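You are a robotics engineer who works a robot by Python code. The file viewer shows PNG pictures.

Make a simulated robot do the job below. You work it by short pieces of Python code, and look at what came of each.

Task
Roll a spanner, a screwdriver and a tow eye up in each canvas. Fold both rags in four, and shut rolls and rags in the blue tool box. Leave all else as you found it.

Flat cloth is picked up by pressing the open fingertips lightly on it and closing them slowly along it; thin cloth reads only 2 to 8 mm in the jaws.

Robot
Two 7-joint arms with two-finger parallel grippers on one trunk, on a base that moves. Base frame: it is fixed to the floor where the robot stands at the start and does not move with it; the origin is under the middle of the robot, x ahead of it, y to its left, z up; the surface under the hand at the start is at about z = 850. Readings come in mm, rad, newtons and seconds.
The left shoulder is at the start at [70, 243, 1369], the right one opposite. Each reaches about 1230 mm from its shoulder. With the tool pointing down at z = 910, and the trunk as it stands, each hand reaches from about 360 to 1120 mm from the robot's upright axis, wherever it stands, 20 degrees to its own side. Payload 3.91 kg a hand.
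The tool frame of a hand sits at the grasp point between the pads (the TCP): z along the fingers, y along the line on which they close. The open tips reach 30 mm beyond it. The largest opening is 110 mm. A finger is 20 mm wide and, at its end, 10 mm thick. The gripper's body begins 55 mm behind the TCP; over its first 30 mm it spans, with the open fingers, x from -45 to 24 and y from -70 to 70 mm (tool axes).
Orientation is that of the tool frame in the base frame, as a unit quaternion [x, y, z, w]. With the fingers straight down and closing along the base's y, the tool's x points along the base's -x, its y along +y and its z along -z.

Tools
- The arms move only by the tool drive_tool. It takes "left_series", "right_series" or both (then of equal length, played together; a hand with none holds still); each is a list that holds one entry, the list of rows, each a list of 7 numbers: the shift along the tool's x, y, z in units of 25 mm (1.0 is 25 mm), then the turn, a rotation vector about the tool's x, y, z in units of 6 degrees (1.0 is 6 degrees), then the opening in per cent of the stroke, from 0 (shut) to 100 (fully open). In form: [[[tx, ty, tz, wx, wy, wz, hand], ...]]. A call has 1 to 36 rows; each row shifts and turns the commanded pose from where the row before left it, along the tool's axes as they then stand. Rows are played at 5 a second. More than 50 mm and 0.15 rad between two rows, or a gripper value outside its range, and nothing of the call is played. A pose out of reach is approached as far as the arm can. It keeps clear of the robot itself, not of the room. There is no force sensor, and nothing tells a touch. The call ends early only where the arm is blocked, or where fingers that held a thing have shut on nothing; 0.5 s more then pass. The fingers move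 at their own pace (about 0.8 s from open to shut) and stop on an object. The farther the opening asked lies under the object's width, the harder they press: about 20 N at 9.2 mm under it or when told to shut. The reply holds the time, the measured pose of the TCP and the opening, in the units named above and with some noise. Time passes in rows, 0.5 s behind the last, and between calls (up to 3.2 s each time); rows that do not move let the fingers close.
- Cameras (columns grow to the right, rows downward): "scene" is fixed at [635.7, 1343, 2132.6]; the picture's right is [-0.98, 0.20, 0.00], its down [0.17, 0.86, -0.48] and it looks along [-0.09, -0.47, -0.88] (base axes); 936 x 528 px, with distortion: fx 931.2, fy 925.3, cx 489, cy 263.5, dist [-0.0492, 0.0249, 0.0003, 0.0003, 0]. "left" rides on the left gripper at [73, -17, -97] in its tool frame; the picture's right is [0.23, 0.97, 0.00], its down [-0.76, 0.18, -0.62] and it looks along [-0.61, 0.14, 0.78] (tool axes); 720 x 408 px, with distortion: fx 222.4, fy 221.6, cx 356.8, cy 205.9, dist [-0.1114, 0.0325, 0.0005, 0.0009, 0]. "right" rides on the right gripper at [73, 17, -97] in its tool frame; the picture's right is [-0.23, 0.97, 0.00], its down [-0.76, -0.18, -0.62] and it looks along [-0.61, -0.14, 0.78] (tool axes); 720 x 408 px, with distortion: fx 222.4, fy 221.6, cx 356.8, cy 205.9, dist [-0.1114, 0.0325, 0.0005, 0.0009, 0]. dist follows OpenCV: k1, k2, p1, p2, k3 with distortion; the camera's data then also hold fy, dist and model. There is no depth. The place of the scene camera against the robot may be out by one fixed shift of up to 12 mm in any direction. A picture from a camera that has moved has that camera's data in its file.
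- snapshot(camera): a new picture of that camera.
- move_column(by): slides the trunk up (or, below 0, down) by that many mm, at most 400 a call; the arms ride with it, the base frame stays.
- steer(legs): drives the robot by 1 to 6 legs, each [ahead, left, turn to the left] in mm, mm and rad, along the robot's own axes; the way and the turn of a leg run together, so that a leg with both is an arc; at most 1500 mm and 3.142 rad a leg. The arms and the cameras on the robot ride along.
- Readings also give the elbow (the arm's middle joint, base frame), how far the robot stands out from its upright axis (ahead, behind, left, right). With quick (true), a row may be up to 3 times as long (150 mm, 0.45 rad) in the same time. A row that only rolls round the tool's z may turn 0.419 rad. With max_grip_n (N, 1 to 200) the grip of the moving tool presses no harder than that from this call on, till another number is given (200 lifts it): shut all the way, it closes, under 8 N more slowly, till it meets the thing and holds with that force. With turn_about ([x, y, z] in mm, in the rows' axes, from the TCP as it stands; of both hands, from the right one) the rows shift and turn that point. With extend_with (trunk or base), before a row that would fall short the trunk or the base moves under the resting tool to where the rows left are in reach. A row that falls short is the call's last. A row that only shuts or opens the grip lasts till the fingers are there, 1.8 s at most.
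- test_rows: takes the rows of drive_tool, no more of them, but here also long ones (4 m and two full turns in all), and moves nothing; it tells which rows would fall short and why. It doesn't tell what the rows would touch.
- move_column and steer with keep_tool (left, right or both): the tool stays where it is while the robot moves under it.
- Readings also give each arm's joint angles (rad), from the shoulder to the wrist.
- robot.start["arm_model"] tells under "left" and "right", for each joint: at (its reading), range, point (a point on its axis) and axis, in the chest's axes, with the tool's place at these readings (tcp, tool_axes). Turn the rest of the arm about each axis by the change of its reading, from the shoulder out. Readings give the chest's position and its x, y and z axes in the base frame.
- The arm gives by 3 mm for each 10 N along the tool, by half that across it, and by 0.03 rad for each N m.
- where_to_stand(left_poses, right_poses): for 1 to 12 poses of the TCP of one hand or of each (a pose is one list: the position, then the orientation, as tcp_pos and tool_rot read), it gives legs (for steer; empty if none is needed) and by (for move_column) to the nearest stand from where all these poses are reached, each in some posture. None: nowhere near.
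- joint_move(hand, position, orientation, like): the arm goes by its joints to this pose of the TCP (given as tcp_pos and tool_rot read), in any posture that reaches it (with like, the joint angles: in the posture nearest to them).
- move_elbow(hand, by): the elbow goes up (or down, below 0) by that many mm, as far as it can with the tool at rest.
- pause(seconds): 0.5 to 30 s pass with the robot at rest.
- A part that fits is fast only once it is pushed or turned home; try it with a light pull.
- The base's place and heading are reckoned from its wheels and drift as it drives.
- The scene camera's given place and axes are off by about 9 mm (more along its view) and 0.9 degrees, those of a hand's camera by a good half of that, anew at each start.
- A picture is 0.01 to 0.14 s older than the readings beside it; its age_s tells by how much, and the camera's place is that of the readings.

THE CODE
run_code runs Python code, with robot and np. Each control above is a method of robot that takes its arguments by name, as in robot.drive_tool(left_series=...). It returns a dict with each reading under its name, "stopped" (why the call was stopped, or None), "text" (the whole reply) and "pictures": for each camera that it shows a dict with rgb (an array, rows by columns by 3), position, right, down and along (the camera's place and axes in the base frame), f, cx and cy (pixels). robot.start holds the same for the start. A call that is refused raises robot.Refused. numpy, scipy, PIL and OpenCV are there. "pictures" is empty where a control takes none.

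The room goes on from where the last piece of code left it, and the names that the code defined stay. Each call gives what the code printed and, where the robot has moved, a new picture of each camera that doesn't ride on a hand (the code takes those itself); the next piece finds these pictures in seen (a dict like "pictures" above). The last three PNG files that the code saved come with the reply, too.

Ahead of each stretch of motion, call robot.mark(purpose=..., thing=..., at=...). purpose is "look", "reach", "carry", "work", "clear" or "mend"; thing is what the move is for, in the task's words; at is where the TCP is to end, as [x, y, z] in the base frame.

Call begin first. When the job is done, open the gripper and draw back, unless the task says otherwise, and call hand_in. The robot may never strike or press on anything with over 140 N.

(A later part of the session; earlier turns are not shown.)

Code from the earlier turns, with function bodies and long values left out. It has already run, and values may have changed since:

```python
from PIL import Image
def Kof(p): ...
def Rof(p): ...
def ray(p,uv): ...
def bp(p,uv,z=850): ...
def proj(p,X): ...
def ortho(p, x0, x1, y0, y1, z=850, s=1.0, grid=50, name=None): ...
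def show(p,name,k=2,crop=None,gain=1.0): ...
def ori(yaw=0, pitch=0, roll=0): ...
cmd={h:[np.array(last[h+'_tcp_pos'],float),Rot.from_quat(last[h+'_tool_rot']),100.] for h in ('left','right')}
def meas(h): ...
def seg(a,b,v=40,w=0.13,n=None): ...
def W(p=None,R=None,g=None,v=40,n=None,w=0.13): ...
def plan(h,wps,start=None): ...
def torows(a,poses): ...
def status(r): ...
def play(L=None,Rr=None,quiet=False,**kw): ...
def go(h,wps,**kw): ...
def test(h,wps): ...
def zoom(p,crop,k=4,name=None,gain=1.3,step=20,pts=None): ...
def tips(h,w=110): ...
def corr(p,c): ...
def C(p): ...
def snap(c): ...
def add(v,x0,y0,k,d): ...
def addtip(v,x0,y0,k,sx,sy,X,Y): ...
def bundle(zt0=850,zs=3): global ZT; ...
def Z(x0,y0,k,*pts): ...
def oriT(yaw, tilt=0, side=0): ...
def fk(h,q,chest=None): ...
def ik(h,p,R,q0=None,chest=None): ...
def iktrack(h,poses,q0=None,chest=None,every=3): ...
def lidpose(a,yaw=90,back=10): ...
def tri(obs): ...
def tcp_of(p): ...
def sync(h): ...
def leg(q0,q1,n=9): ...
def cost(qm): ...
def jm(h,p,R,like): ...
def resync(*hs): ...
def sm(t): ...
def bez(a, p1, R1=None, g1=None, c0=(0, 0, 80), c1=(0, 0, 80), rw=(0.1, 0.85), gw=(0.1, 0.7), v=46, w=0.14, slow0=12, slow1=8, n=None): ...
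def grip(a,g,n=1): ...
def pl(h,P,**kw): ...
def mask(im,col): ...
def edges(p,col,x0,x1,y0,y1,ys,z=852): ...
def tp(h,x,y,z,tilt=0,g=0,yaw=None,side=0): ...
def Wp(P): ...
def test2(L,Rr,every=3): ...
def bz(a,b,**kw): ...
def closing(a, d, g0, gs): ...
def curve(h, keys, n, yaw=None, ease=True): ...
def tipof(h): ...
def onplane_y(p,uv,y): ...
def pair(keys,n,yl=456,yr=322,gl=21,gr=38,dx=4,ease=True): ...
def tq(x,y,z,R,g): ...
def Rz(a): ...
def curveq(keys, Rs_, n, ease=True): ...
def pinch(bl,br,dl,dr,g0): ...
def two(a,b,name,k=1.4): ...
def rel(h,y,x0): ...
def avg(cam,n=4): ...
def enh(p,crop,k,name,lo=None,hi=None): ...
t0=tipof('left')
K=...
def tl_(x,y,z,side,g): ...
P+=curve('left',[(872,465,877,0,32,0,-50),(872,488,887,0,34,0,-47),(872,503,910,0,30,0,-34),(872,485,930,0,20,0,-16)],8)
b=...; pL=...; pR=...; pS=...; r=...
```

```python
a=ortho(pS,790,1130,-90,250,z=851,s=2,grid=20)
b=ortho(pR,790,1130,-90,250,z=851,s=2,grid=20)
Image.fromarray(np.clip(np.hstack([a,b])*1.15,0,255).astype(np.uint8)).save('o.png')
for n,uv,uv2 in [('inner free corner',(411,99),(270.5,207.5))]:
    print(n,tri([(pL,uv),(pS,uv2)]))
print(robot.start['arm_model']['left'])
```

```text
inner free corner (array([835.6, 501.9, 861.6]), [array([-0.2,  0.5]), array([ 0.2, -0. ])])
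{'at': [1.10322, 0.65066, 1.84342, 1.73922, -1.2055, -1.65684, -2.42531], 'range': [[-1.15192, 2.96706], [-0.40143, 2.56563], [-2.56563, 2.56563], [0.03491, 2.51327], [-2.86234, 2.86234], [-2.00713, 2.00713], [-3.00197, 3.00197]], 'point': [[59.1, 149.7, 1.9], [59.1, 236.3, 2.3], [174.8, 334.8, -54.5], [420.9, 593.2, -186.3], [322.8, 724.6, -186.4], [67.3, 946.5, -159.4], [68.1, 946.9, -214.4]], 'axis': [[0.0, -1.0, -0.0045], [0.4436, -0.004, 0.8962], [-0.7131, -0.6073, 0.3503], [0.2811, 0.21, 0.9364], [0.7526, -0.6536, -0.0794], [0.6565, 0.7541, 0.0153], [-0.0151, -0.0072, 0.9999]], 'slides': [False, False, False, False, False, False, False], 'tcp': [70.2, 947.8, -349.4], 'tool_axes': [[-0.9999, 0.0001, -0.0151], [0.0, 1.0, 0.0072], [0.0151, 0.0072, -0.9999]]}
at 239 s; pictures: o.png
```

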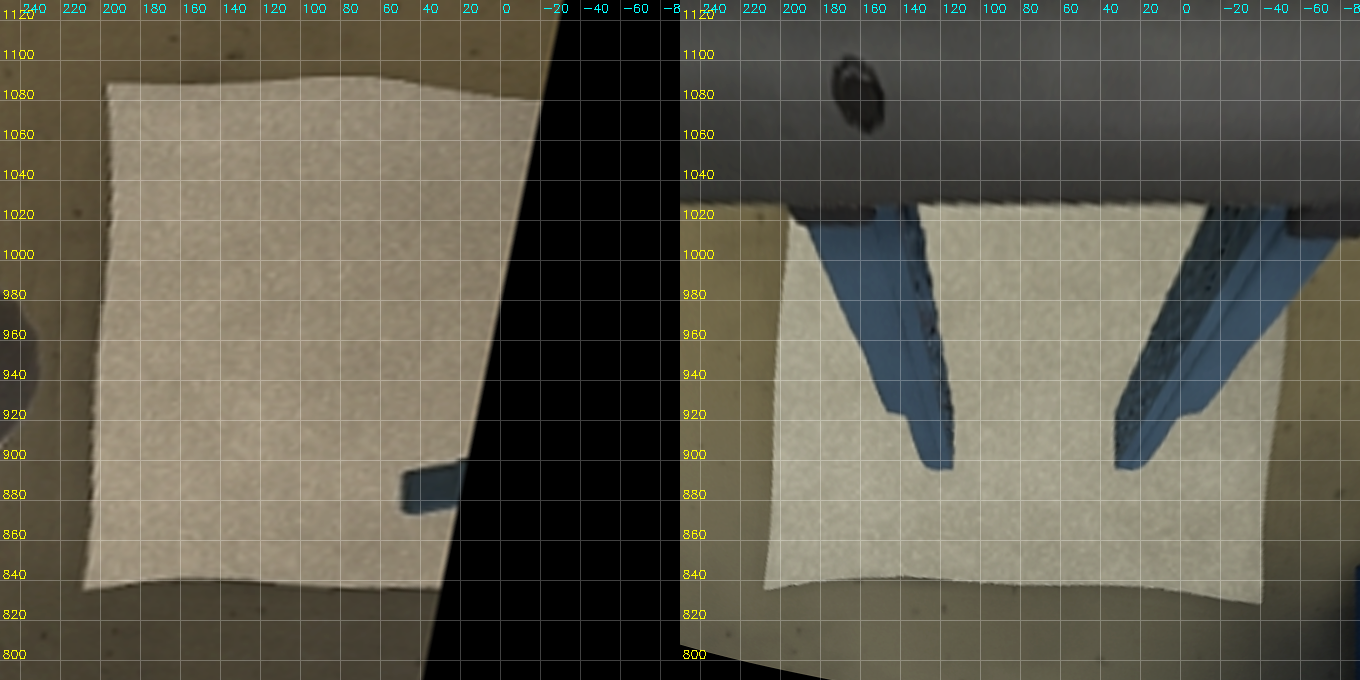

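```python
S=curve('left',[(872,485,930,0,20,0,-16),(874,452,898,0,4,0,-6),(875,447,868,0,0,0,0),(875,468,859,0,0,0,0),(875,495,858,0,0,0,0),(876,520,863,0,0,0,0)],14,ease=False)
Rw=oriT(-3,0,0)
hl=tq(1057,70.5,872,Rw,52); hr=tq(871,81,872,Rw,52)
T=bz(S[-1],hl,c0=(30,20,110),c1=(20,110,70),rw=(0.1,0.8),gw=(0.2,0.8),slow0=22)
PL=S+T
PR=[cmd['right']]*(len(PL)-4)+seg(cmd['right'],hr,n=4)
print(len(S),len(T))
test2(PL,PR,2)
def wfold(xl=1057,yl=70.5,xr=871,yr=81):
    K=[(0,849,0),(0,900,0),(6,948,-3),(36,950,-12),(76,918,-24),(112,885,-35),(138,868,-40)]
    A=curve('left',[(xl,yl+d+10*min(1,max(0,d)/76)*0,z,0,0,-3,s) for d,z,s in K],18); B=curve('right',[(xr,yr+d,z,0,0,-3,s) for d,z,s in K],18)
    return A,B
A,B=wfold()
test2(PL[::2]+[hl]+A[::2]+A[-1:],PR[::2]+[hr]+B[::2]+B[-1:],1)
```

```text
14 14
every row is in reach
every row is in reach
at 239 s; pictures: scene
```

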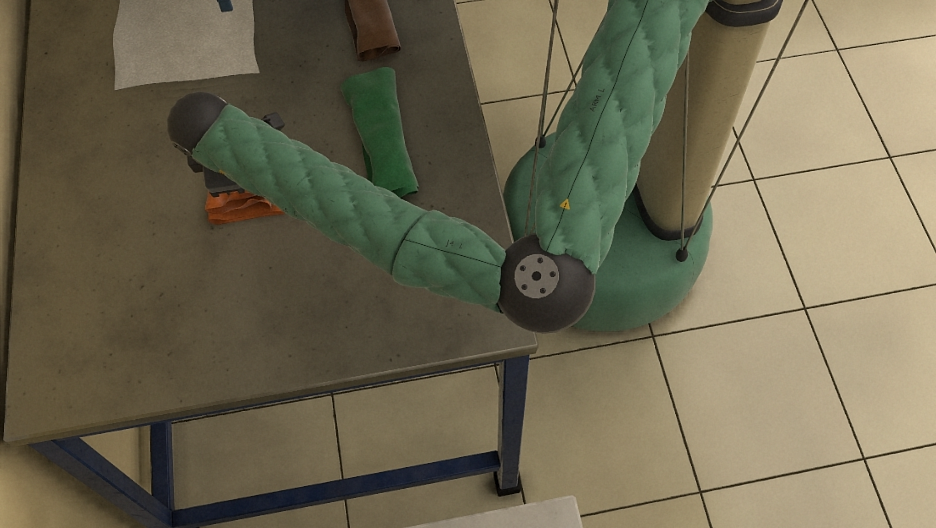

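```python
robot.mark(purpose='work',thing='orange rag (smooth the fold)',at=[float(v) for v in S[-1][0]])
r=pl('left',S+T[:3])
print(tipof('left'))
pS=avg('scene'); pL=avg('left')
zoom(pL,(200,40,480,240),5,'zl.png',1.9)
a=ortho(pS,780,980,330,560,z=854,s=3,grid=20)
b=ortho(pL,780,980,330,560,z=854,s=3,grid=20)
Image.fromarray(np.clip(np.hstack([a,b])*1.4,0,255).astype(np.uint8)).save('o.png')
```

```text
t=244.1 stopped=None
 left: [932.1 451.4 958.4] err [-0.3 -0.6  1.6] 0.4deg w=4.0 q=[1.018, 0.771, -1.19, 1.677, 1.176, -1.578, 0.817] el=[556.0, 795.0, 1163.0]
 right: [871.6  80.5 945.1] err [-0.4  0.5  0.1] 0.4deg w=52.7 q=[1.223, 0.679, -1.546, 1.796, 1.251, -1.435, 1.133] el=[619.0, -353.0, 1218.0]
[932.4 452.  926.8]
at 244 s; pictures: scene, zl.png, o.png
```

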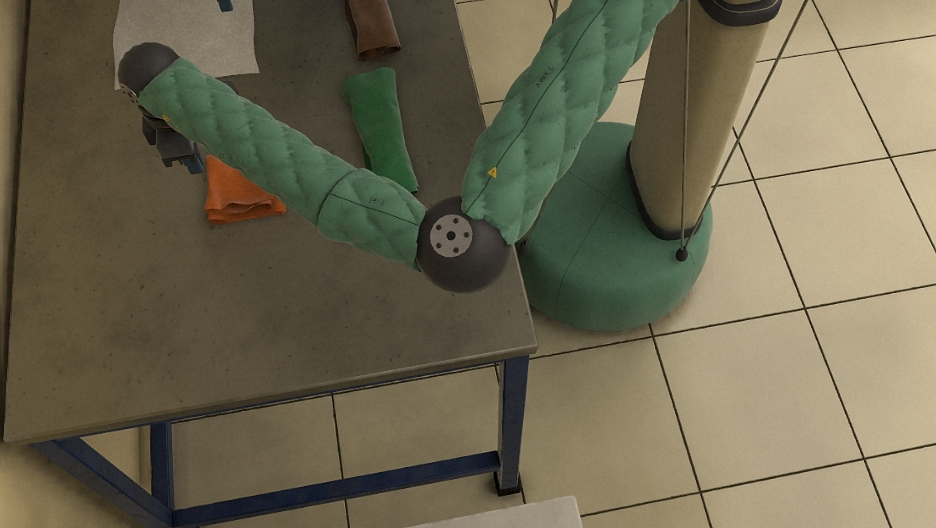

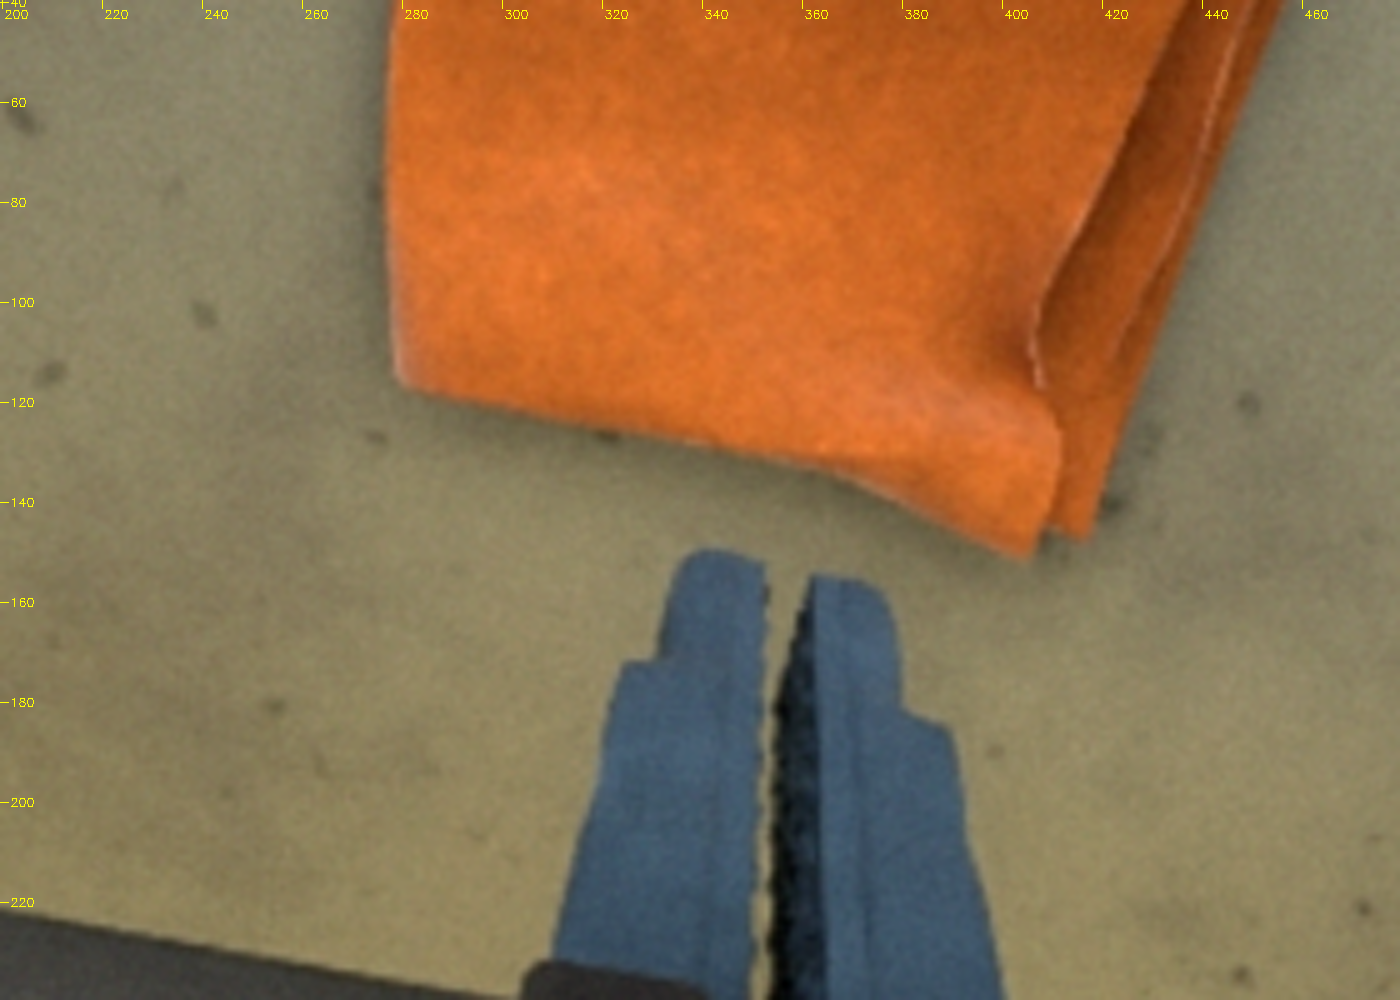

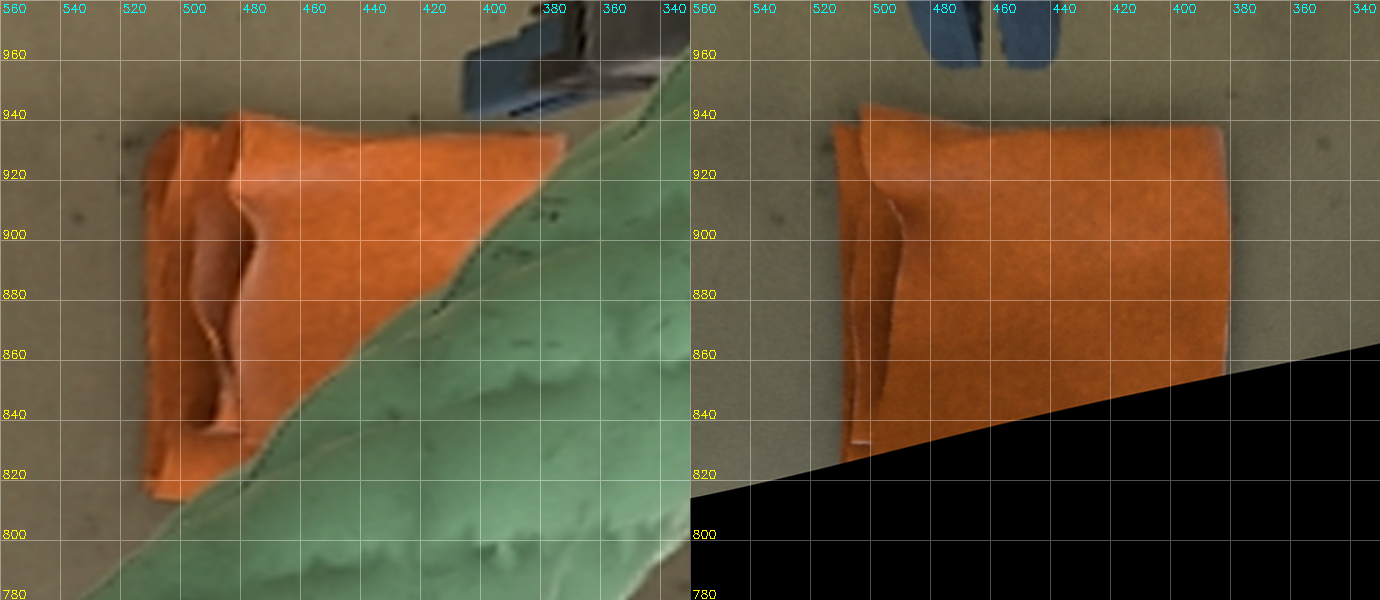

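```python
PL=T[3:]; PR=[cmd['right']]*(len(PL)-4)+seg(cmd['right'],hr,n=4)
robot.mark(purpose='reach',thing='white rag (middle line)',at=[float(v) for v in hl[0]])
r=play(PL,PR)
pS=avg('scene'); pL=avg('left'); pR=avg('right')
a=ortho(pL,790,1130,-90,250,z=851,s=2,grid=20)
b=ortho(pR,790,1130,-90,250,z=851,s=2,grid=20)
Image.fromarray(np.clip(np.hstack([a,b])*1.15,0,255).astype(np.uint8)).save('o.png')
two(pL,pR,'h.png',1.3)
ortho(pS,780,980,330,560,z=854,s=3,grid=20,name='oo.png');
```

```text
t=247.4 stopped=None
 left: [1056.    69.8  902.6] err [-1.  -0.7  0.6] 0.4deg w=51.8 q=[1.134, 0.04, -1.292, 0.955, 1.058, -1.508, 0.815] el=[695.0, 429.0, 1149.0]
 right: [870.8  80.9 901.9] err [-0.2 -0.1 -0.1] 0.2deg w=52.7 q=[1.189, 0.66, -1.574, 1.758, 1.218, -1.393, 1.185] el=[618.0, -345.0, 1200.0]
at 247 s; pictures: scene, o.png, h.png, oo.png
```

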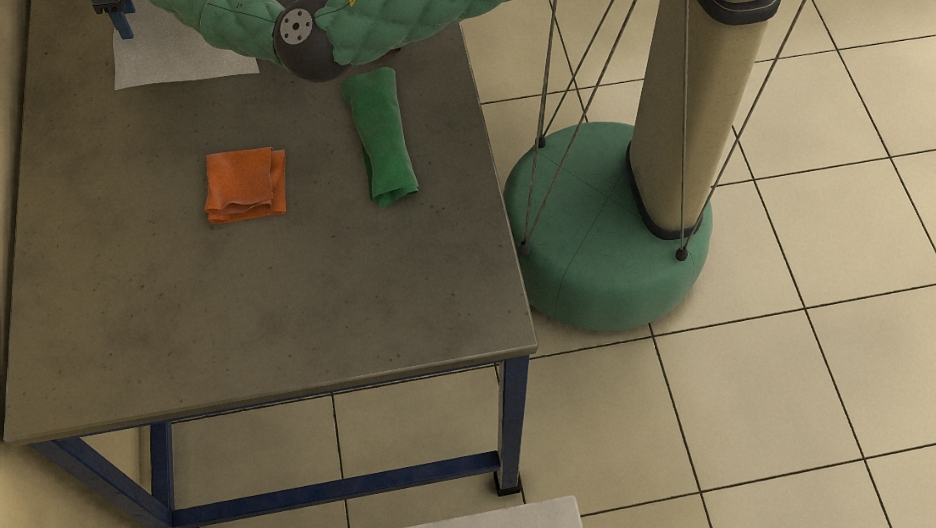

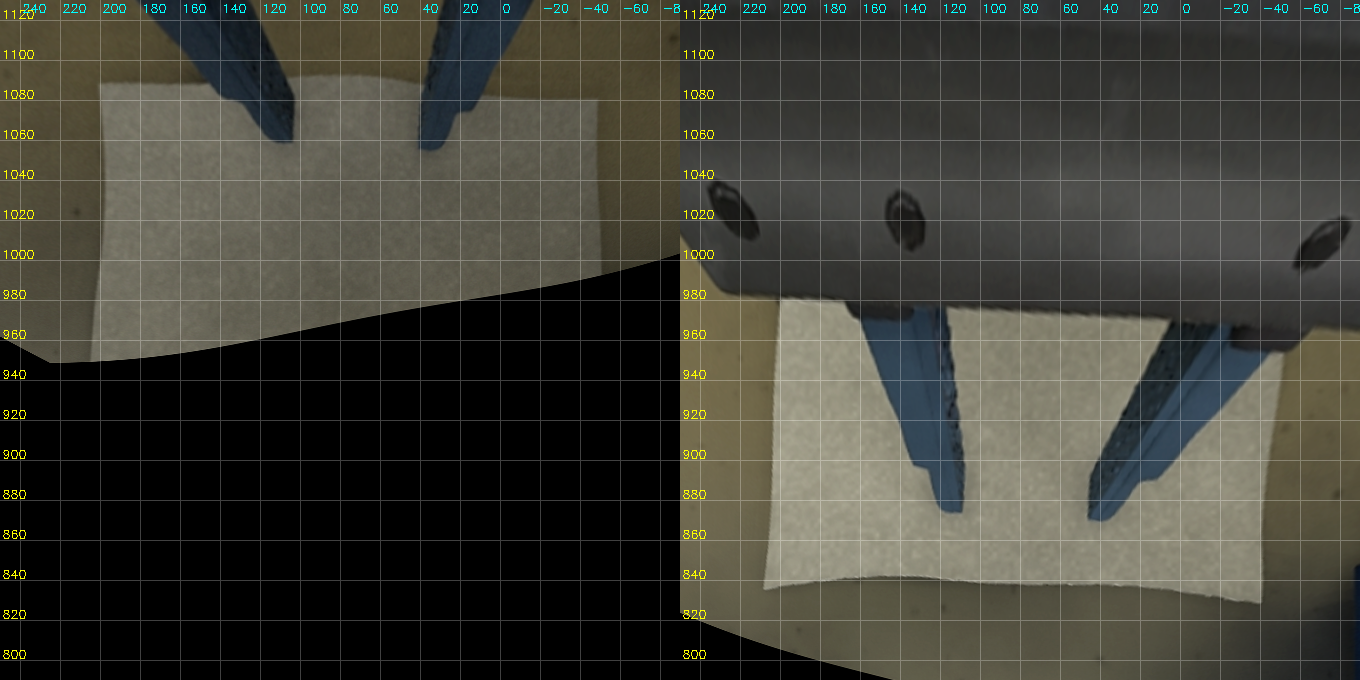

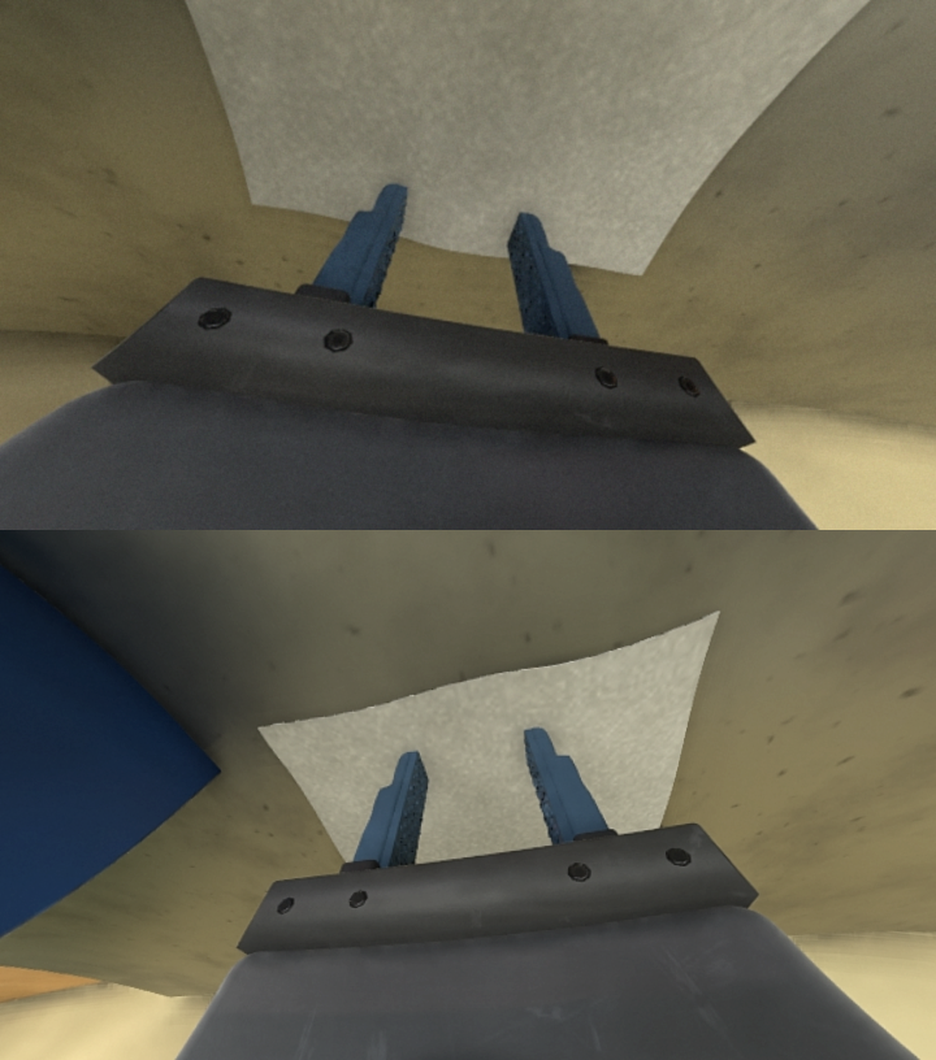

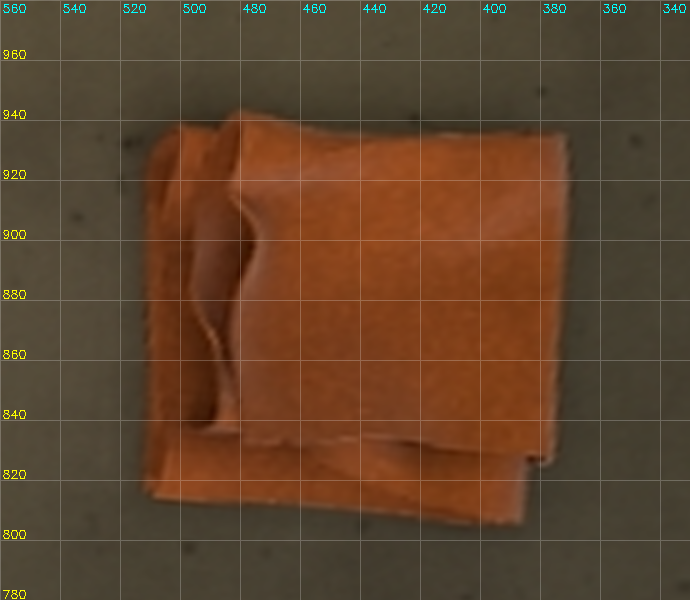

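```python
Rw=oriT(-2,0,0)
bl=tq(1057,74.8,848.7,Rw,52); br=tq(871,81,849.2,Rw,52)
ml=tq(1057,74.8,855,Rw,52); mr=tq(871,81,855,Rw,52)
gs=list(np.arange(47,2,-5))+[0,0]
PL=seg(cmd['left'],ml,n=2)+seg(ml,bl,n=2)+[bl]+closing(bl,(0,0,0),52,gs)
PR=seg(cmd['right'],mr,n=2)+seg(mr,br,n=2)+[br]+closing(br,(0,0,0),52,gs)
robot.mark(purpose='reach',thing='white rag (middle line)',at=[float(v) for v in bl[0]])
r=play(PL,PR,max_grip_n=20)
pS=avg('scene'); pL=avg('left'); pR=avg('right')
a=ortho(pL,790,1130,-90,250,z=851,s=2,grid=20)
b=ortho(pR,790,1130,-90,250,z=851,s=2,grid=20)
Image.fromarray(np.clip(np.hstack([a,b])*1.15,0,255).astype(np.uint8)).save('o.png')
two(pL,pR,'h.png',1.5)
```

```text
t=256.3 stopped=None
 left: [1056.5   74.5  881.9] err [-0.5 -0.3  3.2] 0.3deg w=3.1 q=[1.115, 0.033, -1.288, 0.92, 1.044, -1.485, 0.806] el=[690.0, 425.0, 1139.0]
 right: [871.1  80.9 881.7] err [ 0.1 -0.1  2.5] 0.4deg w=3.4 q=[1.166, 0.651, -1.58, 1.733, 1.197, -1.37, 1.152] el=[617.0, -341.0, 1190.0]
at 256 s; pictures: scene, o.png, h.png
```

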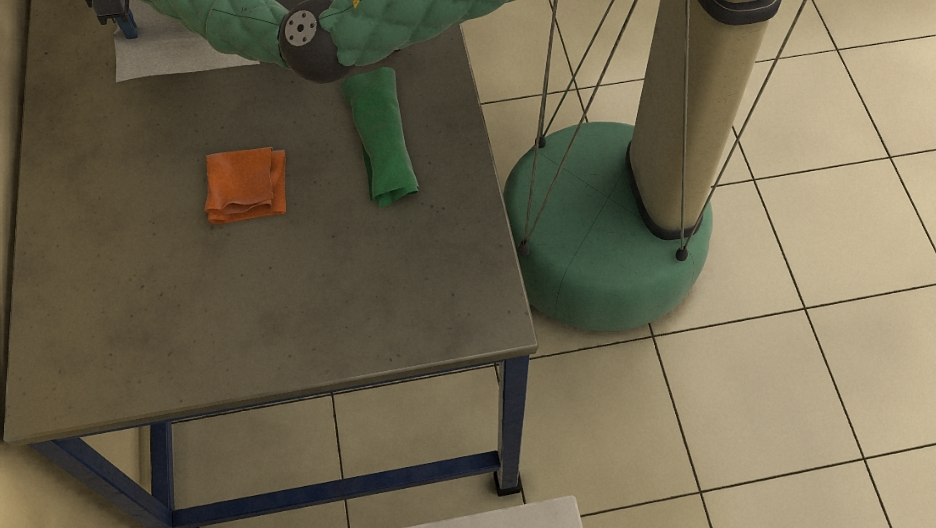

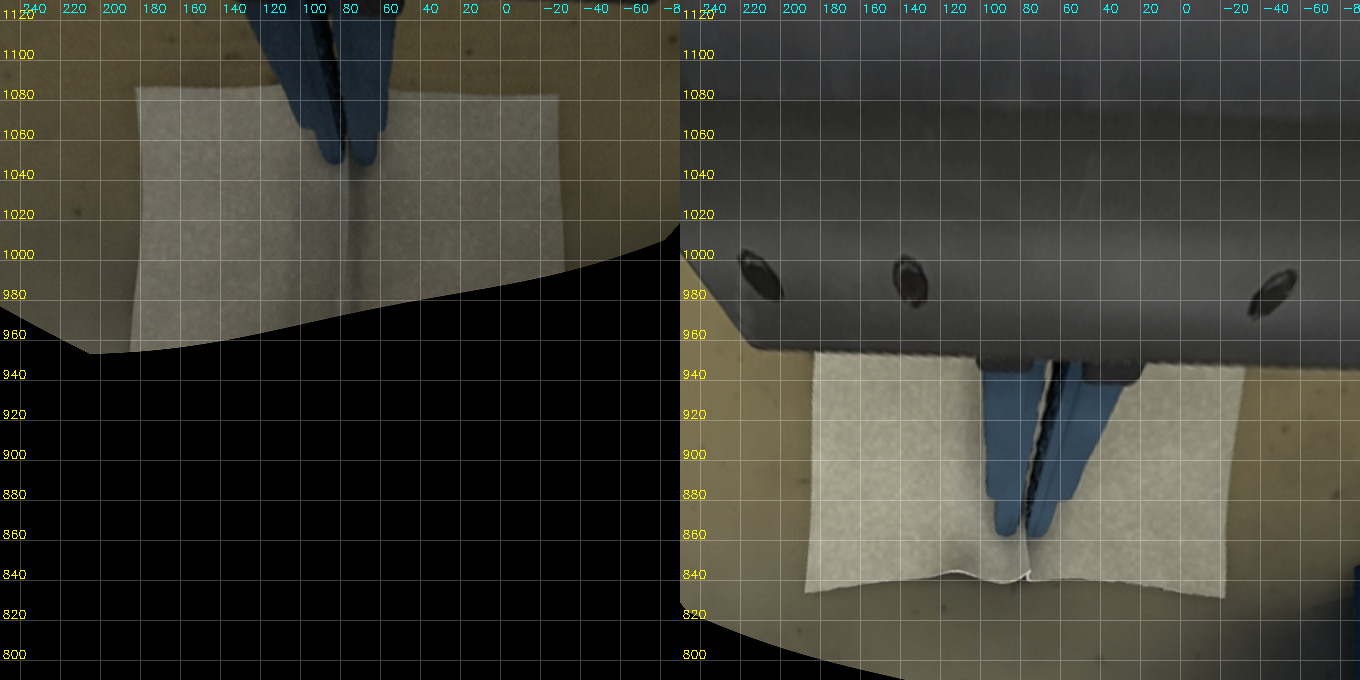

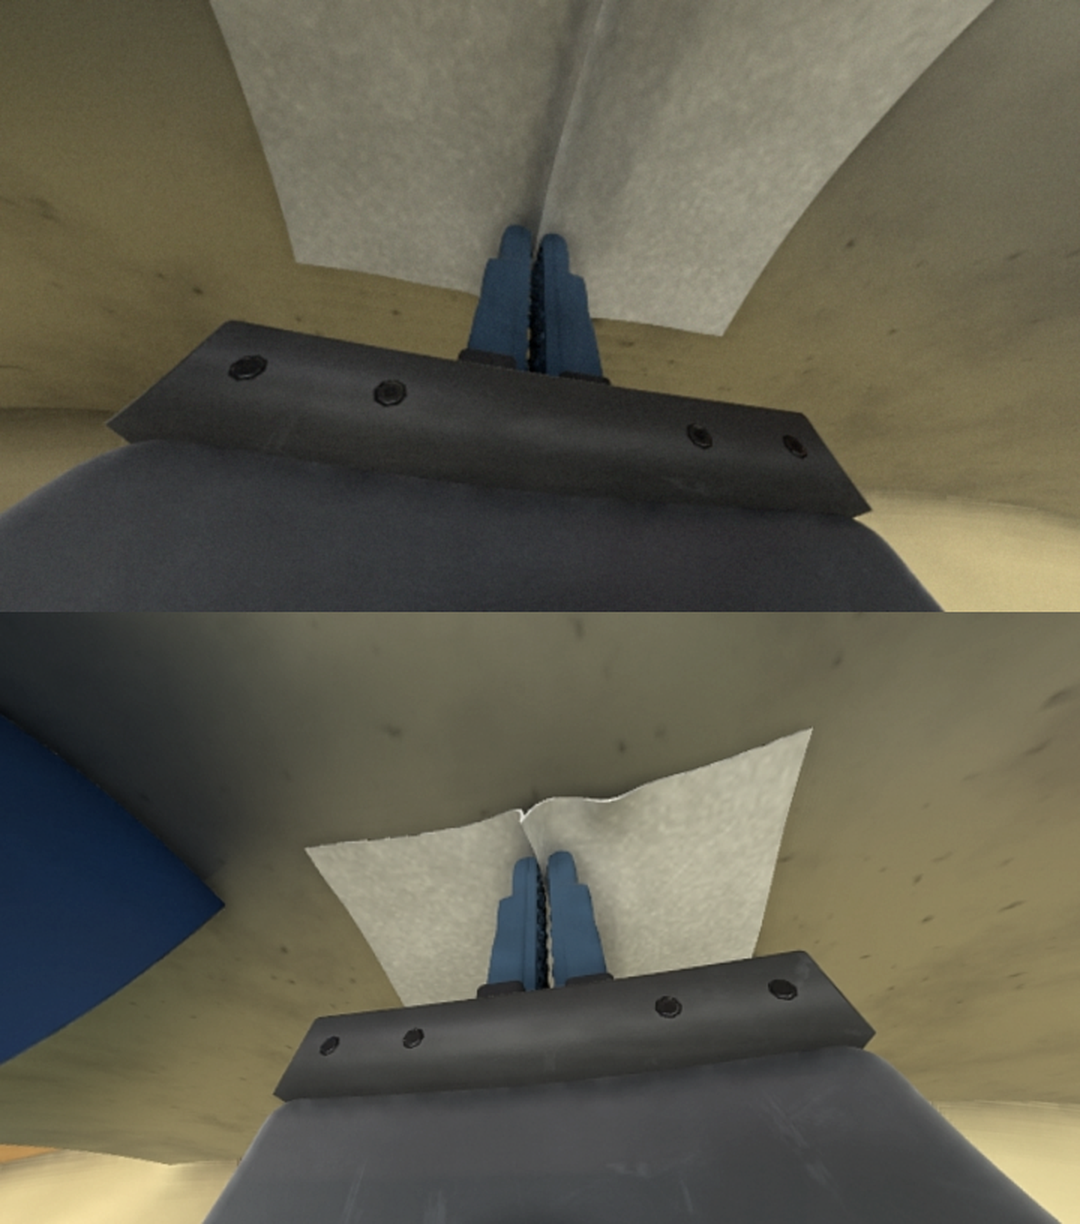

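```python
zs=[853,862,878,898,918,936,950,958,961]
PL=[tq(1057,74.8,z,Rw,0) for z in zs]; PR=[tq(871,81,z,Rw,0) for z in zs]
robot.mark(purpose='work',thing='white rag (first fold)',at=[float(v) for v in PL[-1][0]])
r=play(PL,PR)
pS=avg('scene'); pL=avg('left'); pR=avg('right')
two(pL,pR,'h.png',1.6)
zoom(pS,(60,0,330,120),5,'zs.png',1.4)
```

```text
t=258.5 stopped=None
 left: [1056.3   73.6  992.5] err [-0.7 -1.2  1.5] 0.2deg w=2.3 q=[1.199, 0.075, -1.25, 1.056, 1.096, -1.62, 0.869] el=[708.0, 448.0, 1183.0]
 right: [870.2  80.2 991.4] err [-0.8 -0.8  0.4] 0.4deg w=2.9 q=[1.267, 0.689, -1.522, 1.836, 1.297, -1.487, 1.183] el=[622.0, -358.0, 1239.0]
at 260 s; pictures: scene, h.png, zs.png
```

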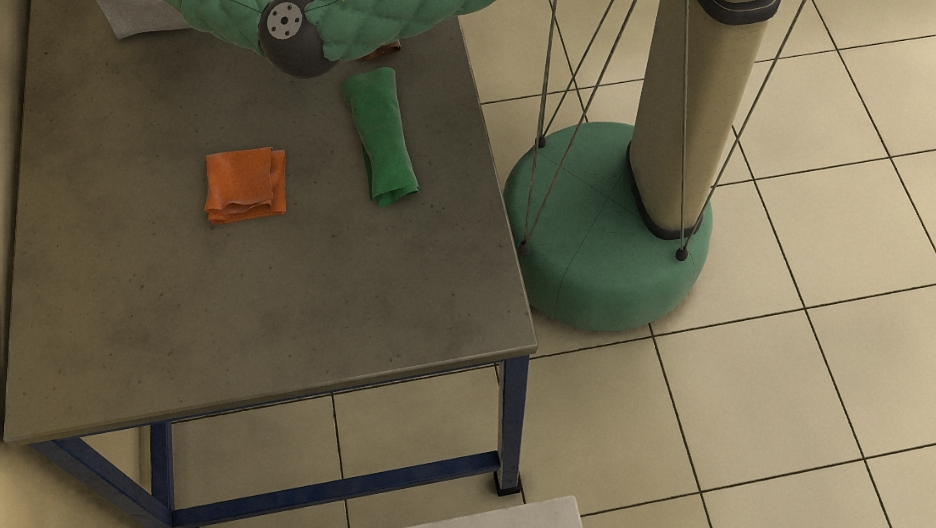

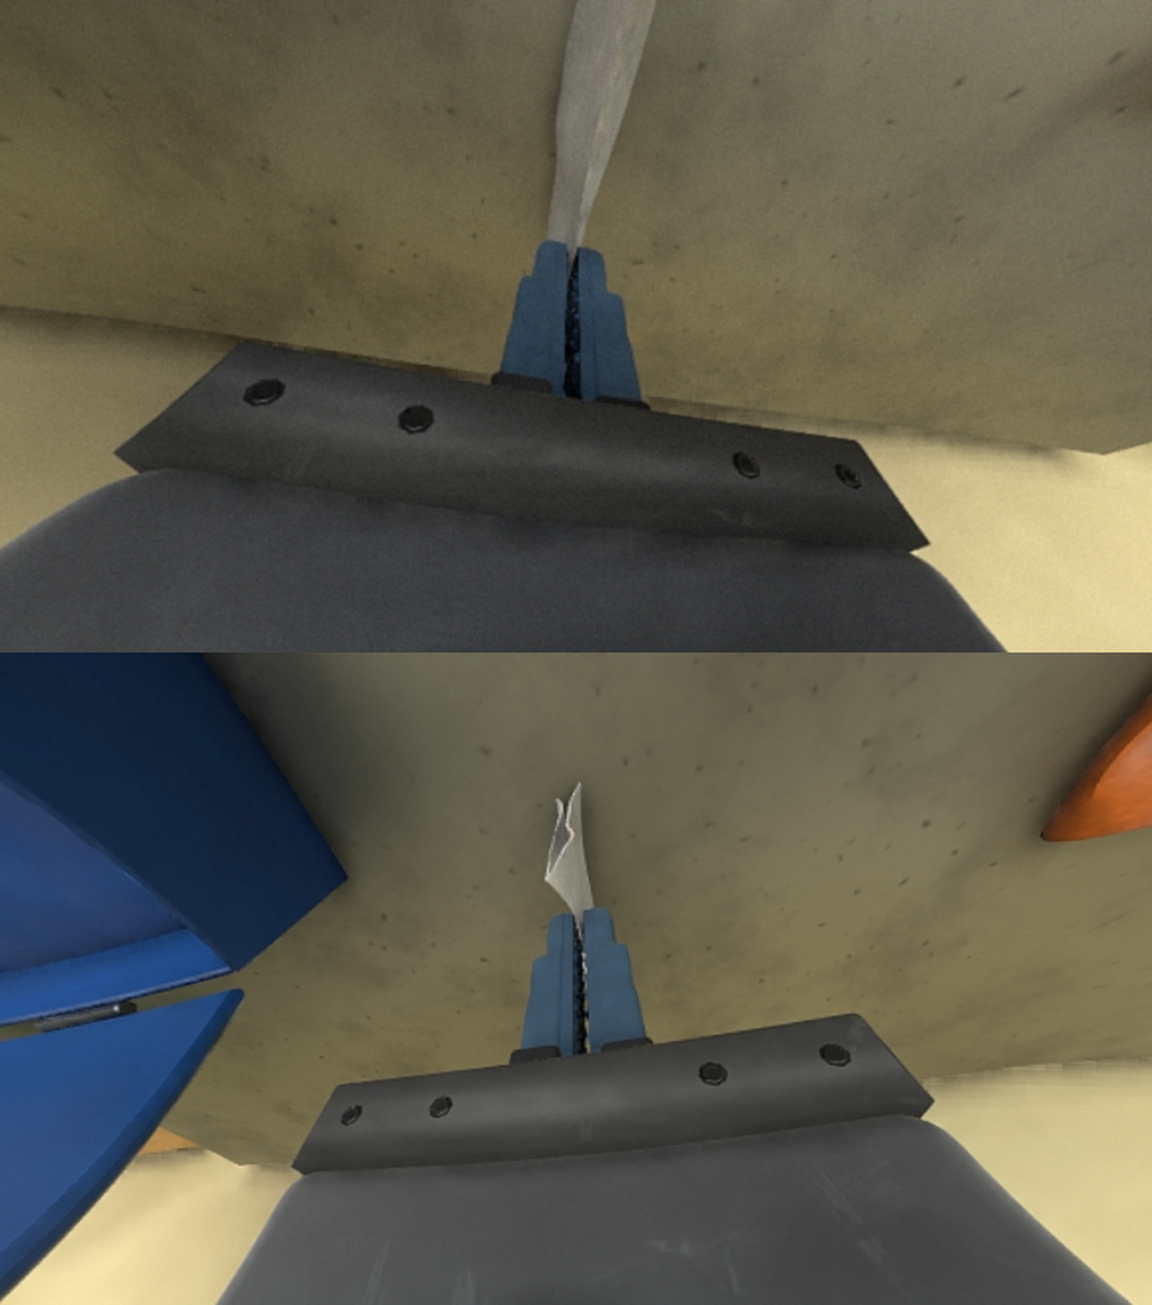

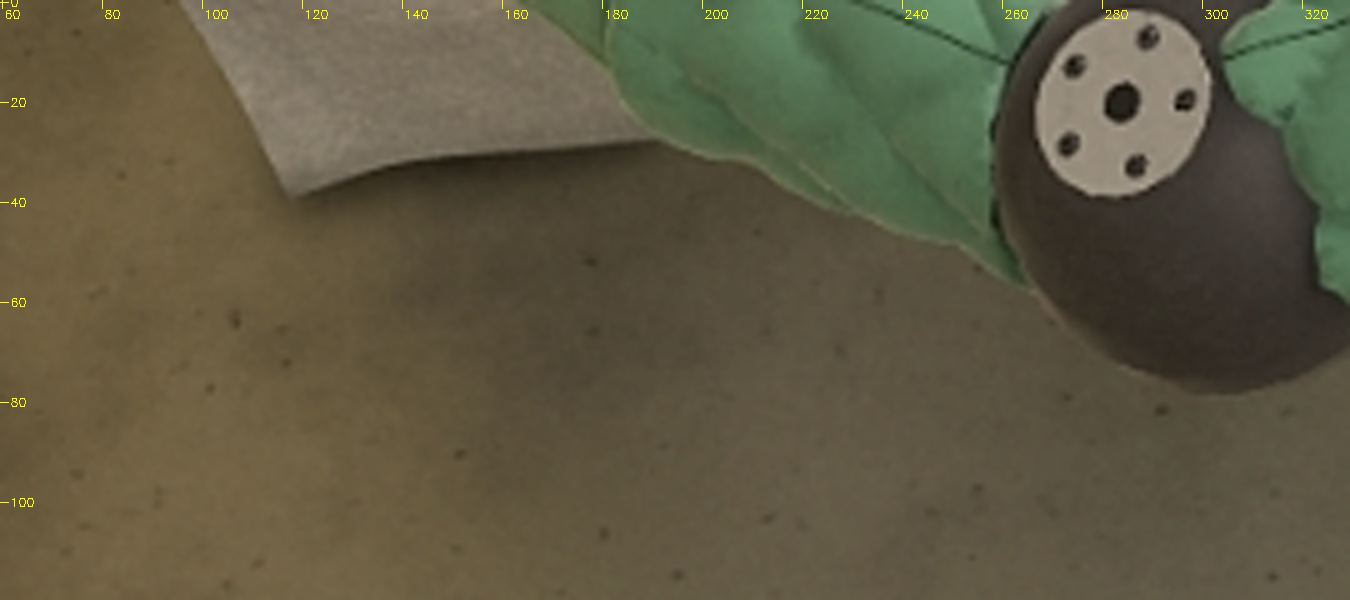

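```python
print(bp(pS,(119,39),852))
K=[(0,961,0),(22,958,-7),(52,945,-17),(86,919,-29),(116,890,-39),(138,870,-44)]
A=curve('left',[(1057,74.8+d,z,0,0,-2,s) for d,z,s in K],14); B=curve('right',[(871,81+d,z,0,0,-2,s) for d,z,s in K],14)
if test2(A,B,2):
    robot.mark(purpose='work',thing='white rag (first fold)',at=[float(v) for v in A[-1][0]])
    r=play(A,B)
    pS=avg('scene'); pL=avg('left'); pR=avg('right')
    two(pL,pR,'h.png',1.6)
    a=ortho(pL,790,1130,50,300,z=853,s=2,grid=20)
    b=ortho(pR,790,1130,50,300,z=853,s=2,grid=20)
    c=ortho(pS,790,1130,50,300,z=853,s=2,grid=20)
    Image.fromarray(np.clip(np.hstack([a,b,c])*1.25,0,255).astype(np.uint8)).save('o.png')
```

```text
[[1079.8   79.3  852. ]]
every row is in reach
t=263.7 stopped=None
 left: [1056.2  233.8  892.4] err [-0.8  0.2  0.8] 0.2deg w=2.3 q=[0.86, 0.356, -0.885, 1.166, 1.491, -1.22, 0.408] el=[606.0, 605.0, 1047.0]
 right: [870.7 239.5 891.1] err [-0.3 -0.3 -0.5] 0.1deg w=2.7 q=[1.435, 0.08, -2.04, 1.398, 1.356, -1.829, 1.428] el=[735.0, -52.0, 1276.0]
at 264 s; pictures: scene, h.png, o.png
```

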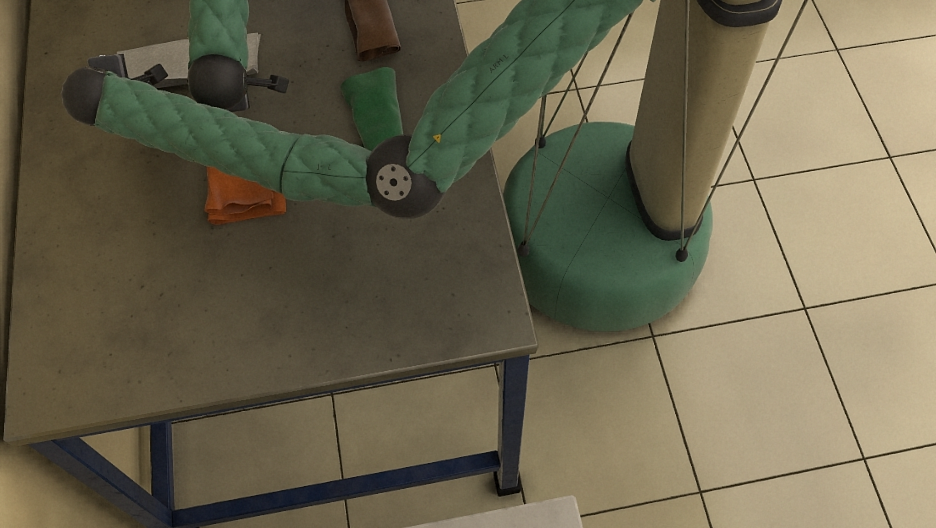

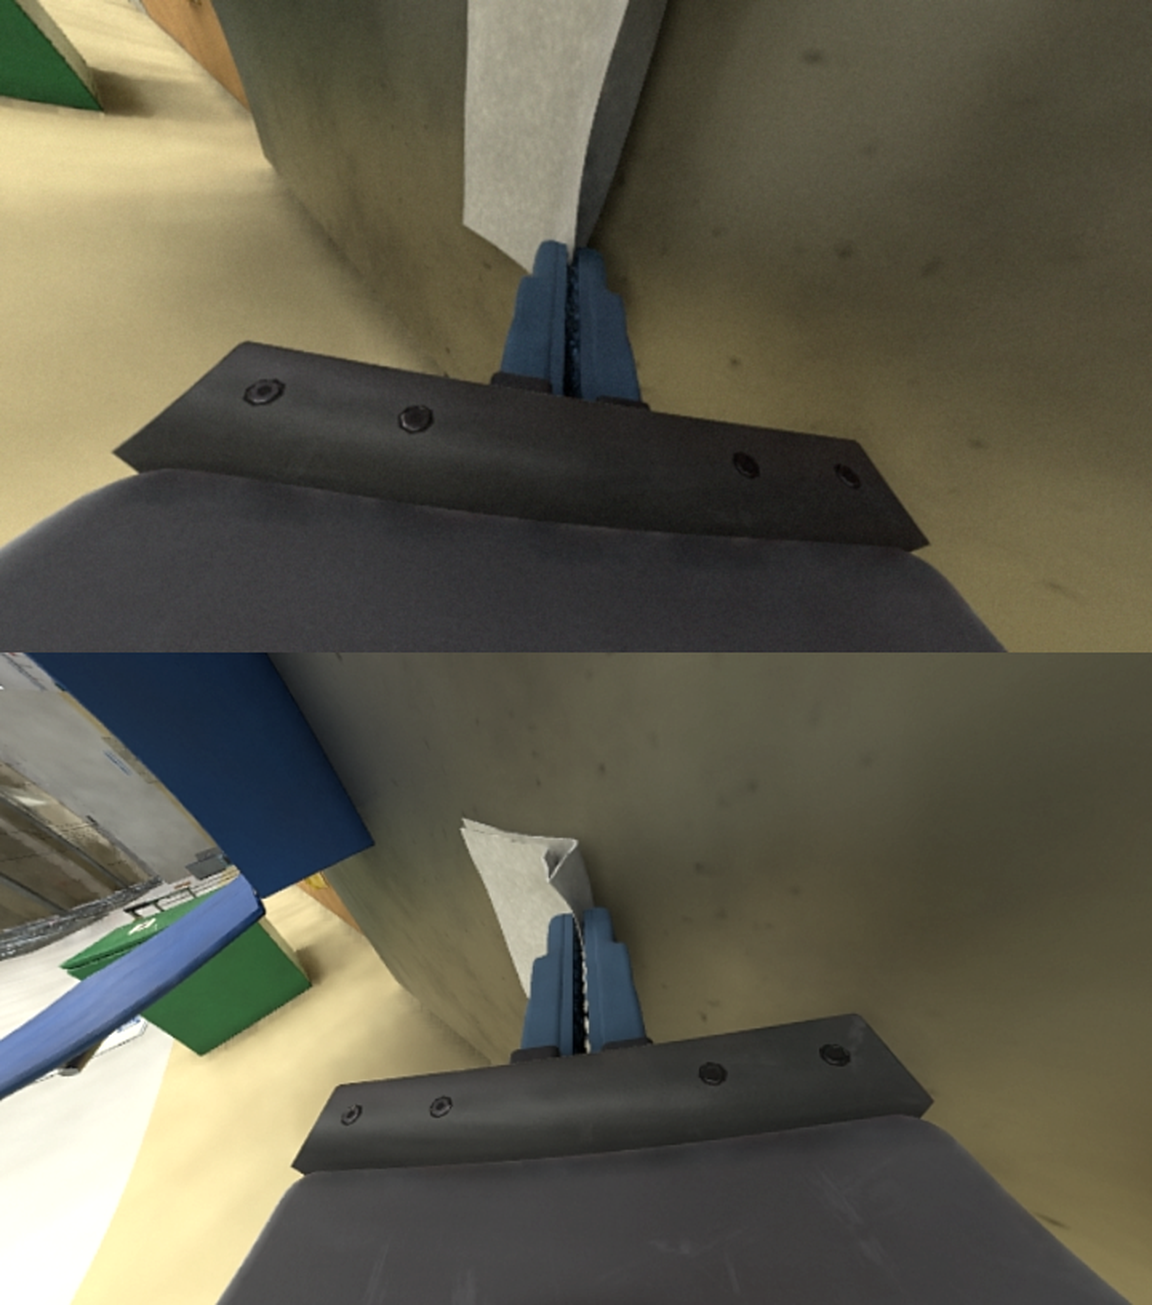

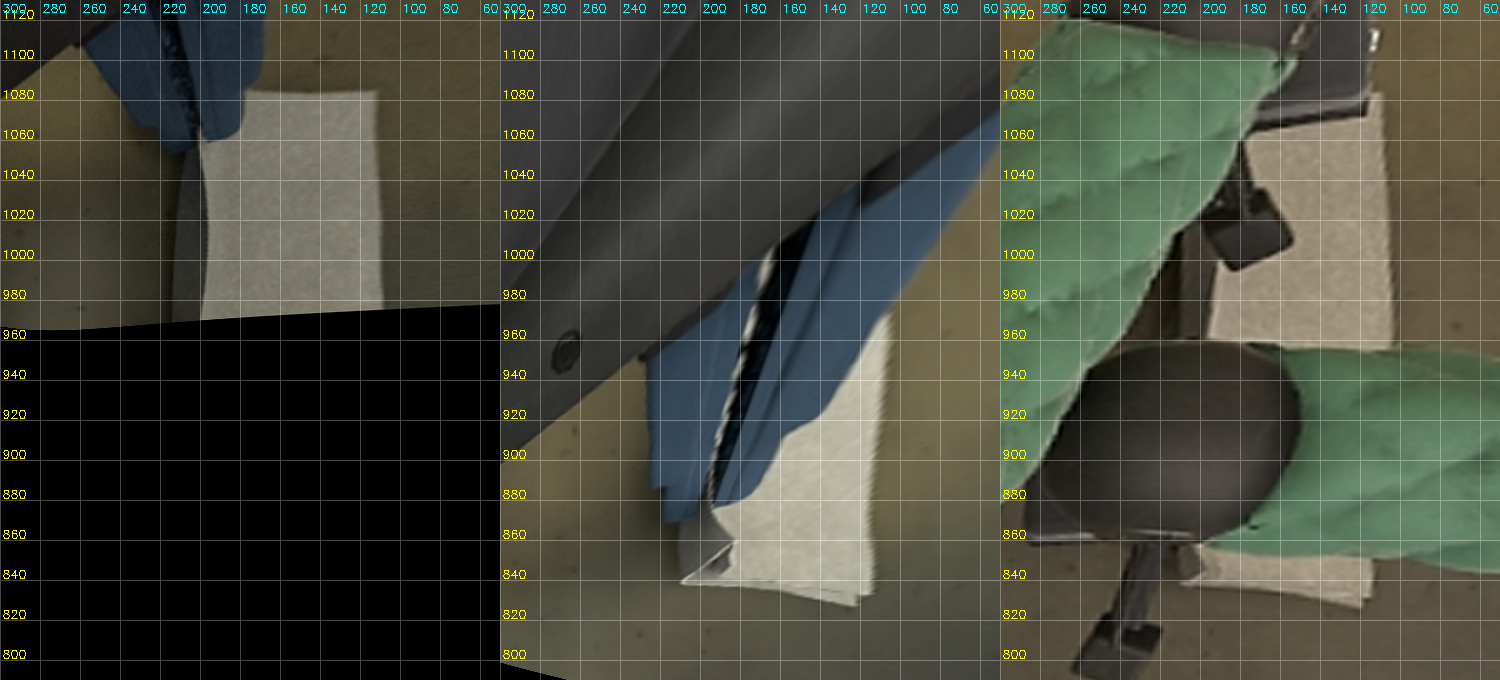

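```python
def relw(x,y):
    f=lambda d,z,s,g: tq(x,y+d,z,oriT(-2,0,s),g)
    return [f(2,868.5,-44,10),f(3,868.5,-44,18),f(12,868.5,-44,18),f(26,868.5,-44,18),f(42,873,-43,19)]
A=relw(1057,212.8); B=relw(871,219)
hl=tq(1061,176,885,oriT(-90,-1,0),52); wr=tq(800,15,975,oriT(45,0,0),52)
A+=bz(A[-1],hl,c0=(0,40,60),c1=(0,10,60),rw=(0.0,0.95),gw=(0.2,0.8),slow0=16)
B+=bz(B[-1],wr,c0=(0,35,70),c1=(10,90,10),rw=(0.0,0.9),gw=(0.2,0.8),slow0=16,slow1=14)
print(len(A),len(B))
if test2(A,B,2):
    robot.mark(purpose='clear',thing='white rag',at=[float(v) for v in A[4][0]])
    r=play(A[:5],B[:5],quiet=True) if False else None
    robot.mark(purpose='reach',thing='white rag (far end)',at=[float(v) for v in hl[0]])
    r=play(A,B)
    pS=avg('scene'); pL=avg('left'); pR=avg('right')
    two(pL,pR,'h.png',1.6)
    a=ortho(pL,790,1130,50,300,z=853,s=2,grid=20)
    b=ortho(pR,790,1130,50,300,z=853,s=2,grid=20)
    c=ortho(pS,790,1130,50,300,z=853,s=2,grid=20)
    Image.fromarray(np.clip(np.hstack([a,b,c])*1.25,0,255).astype(np.uint8)).save('o.png')
```

```text
18 15
every row is in reach
t=268.6 stopped=None
 left: [1061.   175.5  916.2] err [-0.5 -0.5  1.2] 0.2deg w=51.3 q=[1.152, 0.216, -1.316, 1.091, 1.145, -1.52, -0.74] el=[693.0, 523.0, 1160.0]
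 right: [ 798.8   13.9 1004.9] err [-1.2 -1.1 -0.1] 0.3deg w=52.7 q=[1.541, 0.84, -1.871, 2.035, 1.391, -1.288, 0.44] el=[588.0, -421.0, 1346.0]
at 269 s; pictures: scene, h.png, o.png
```

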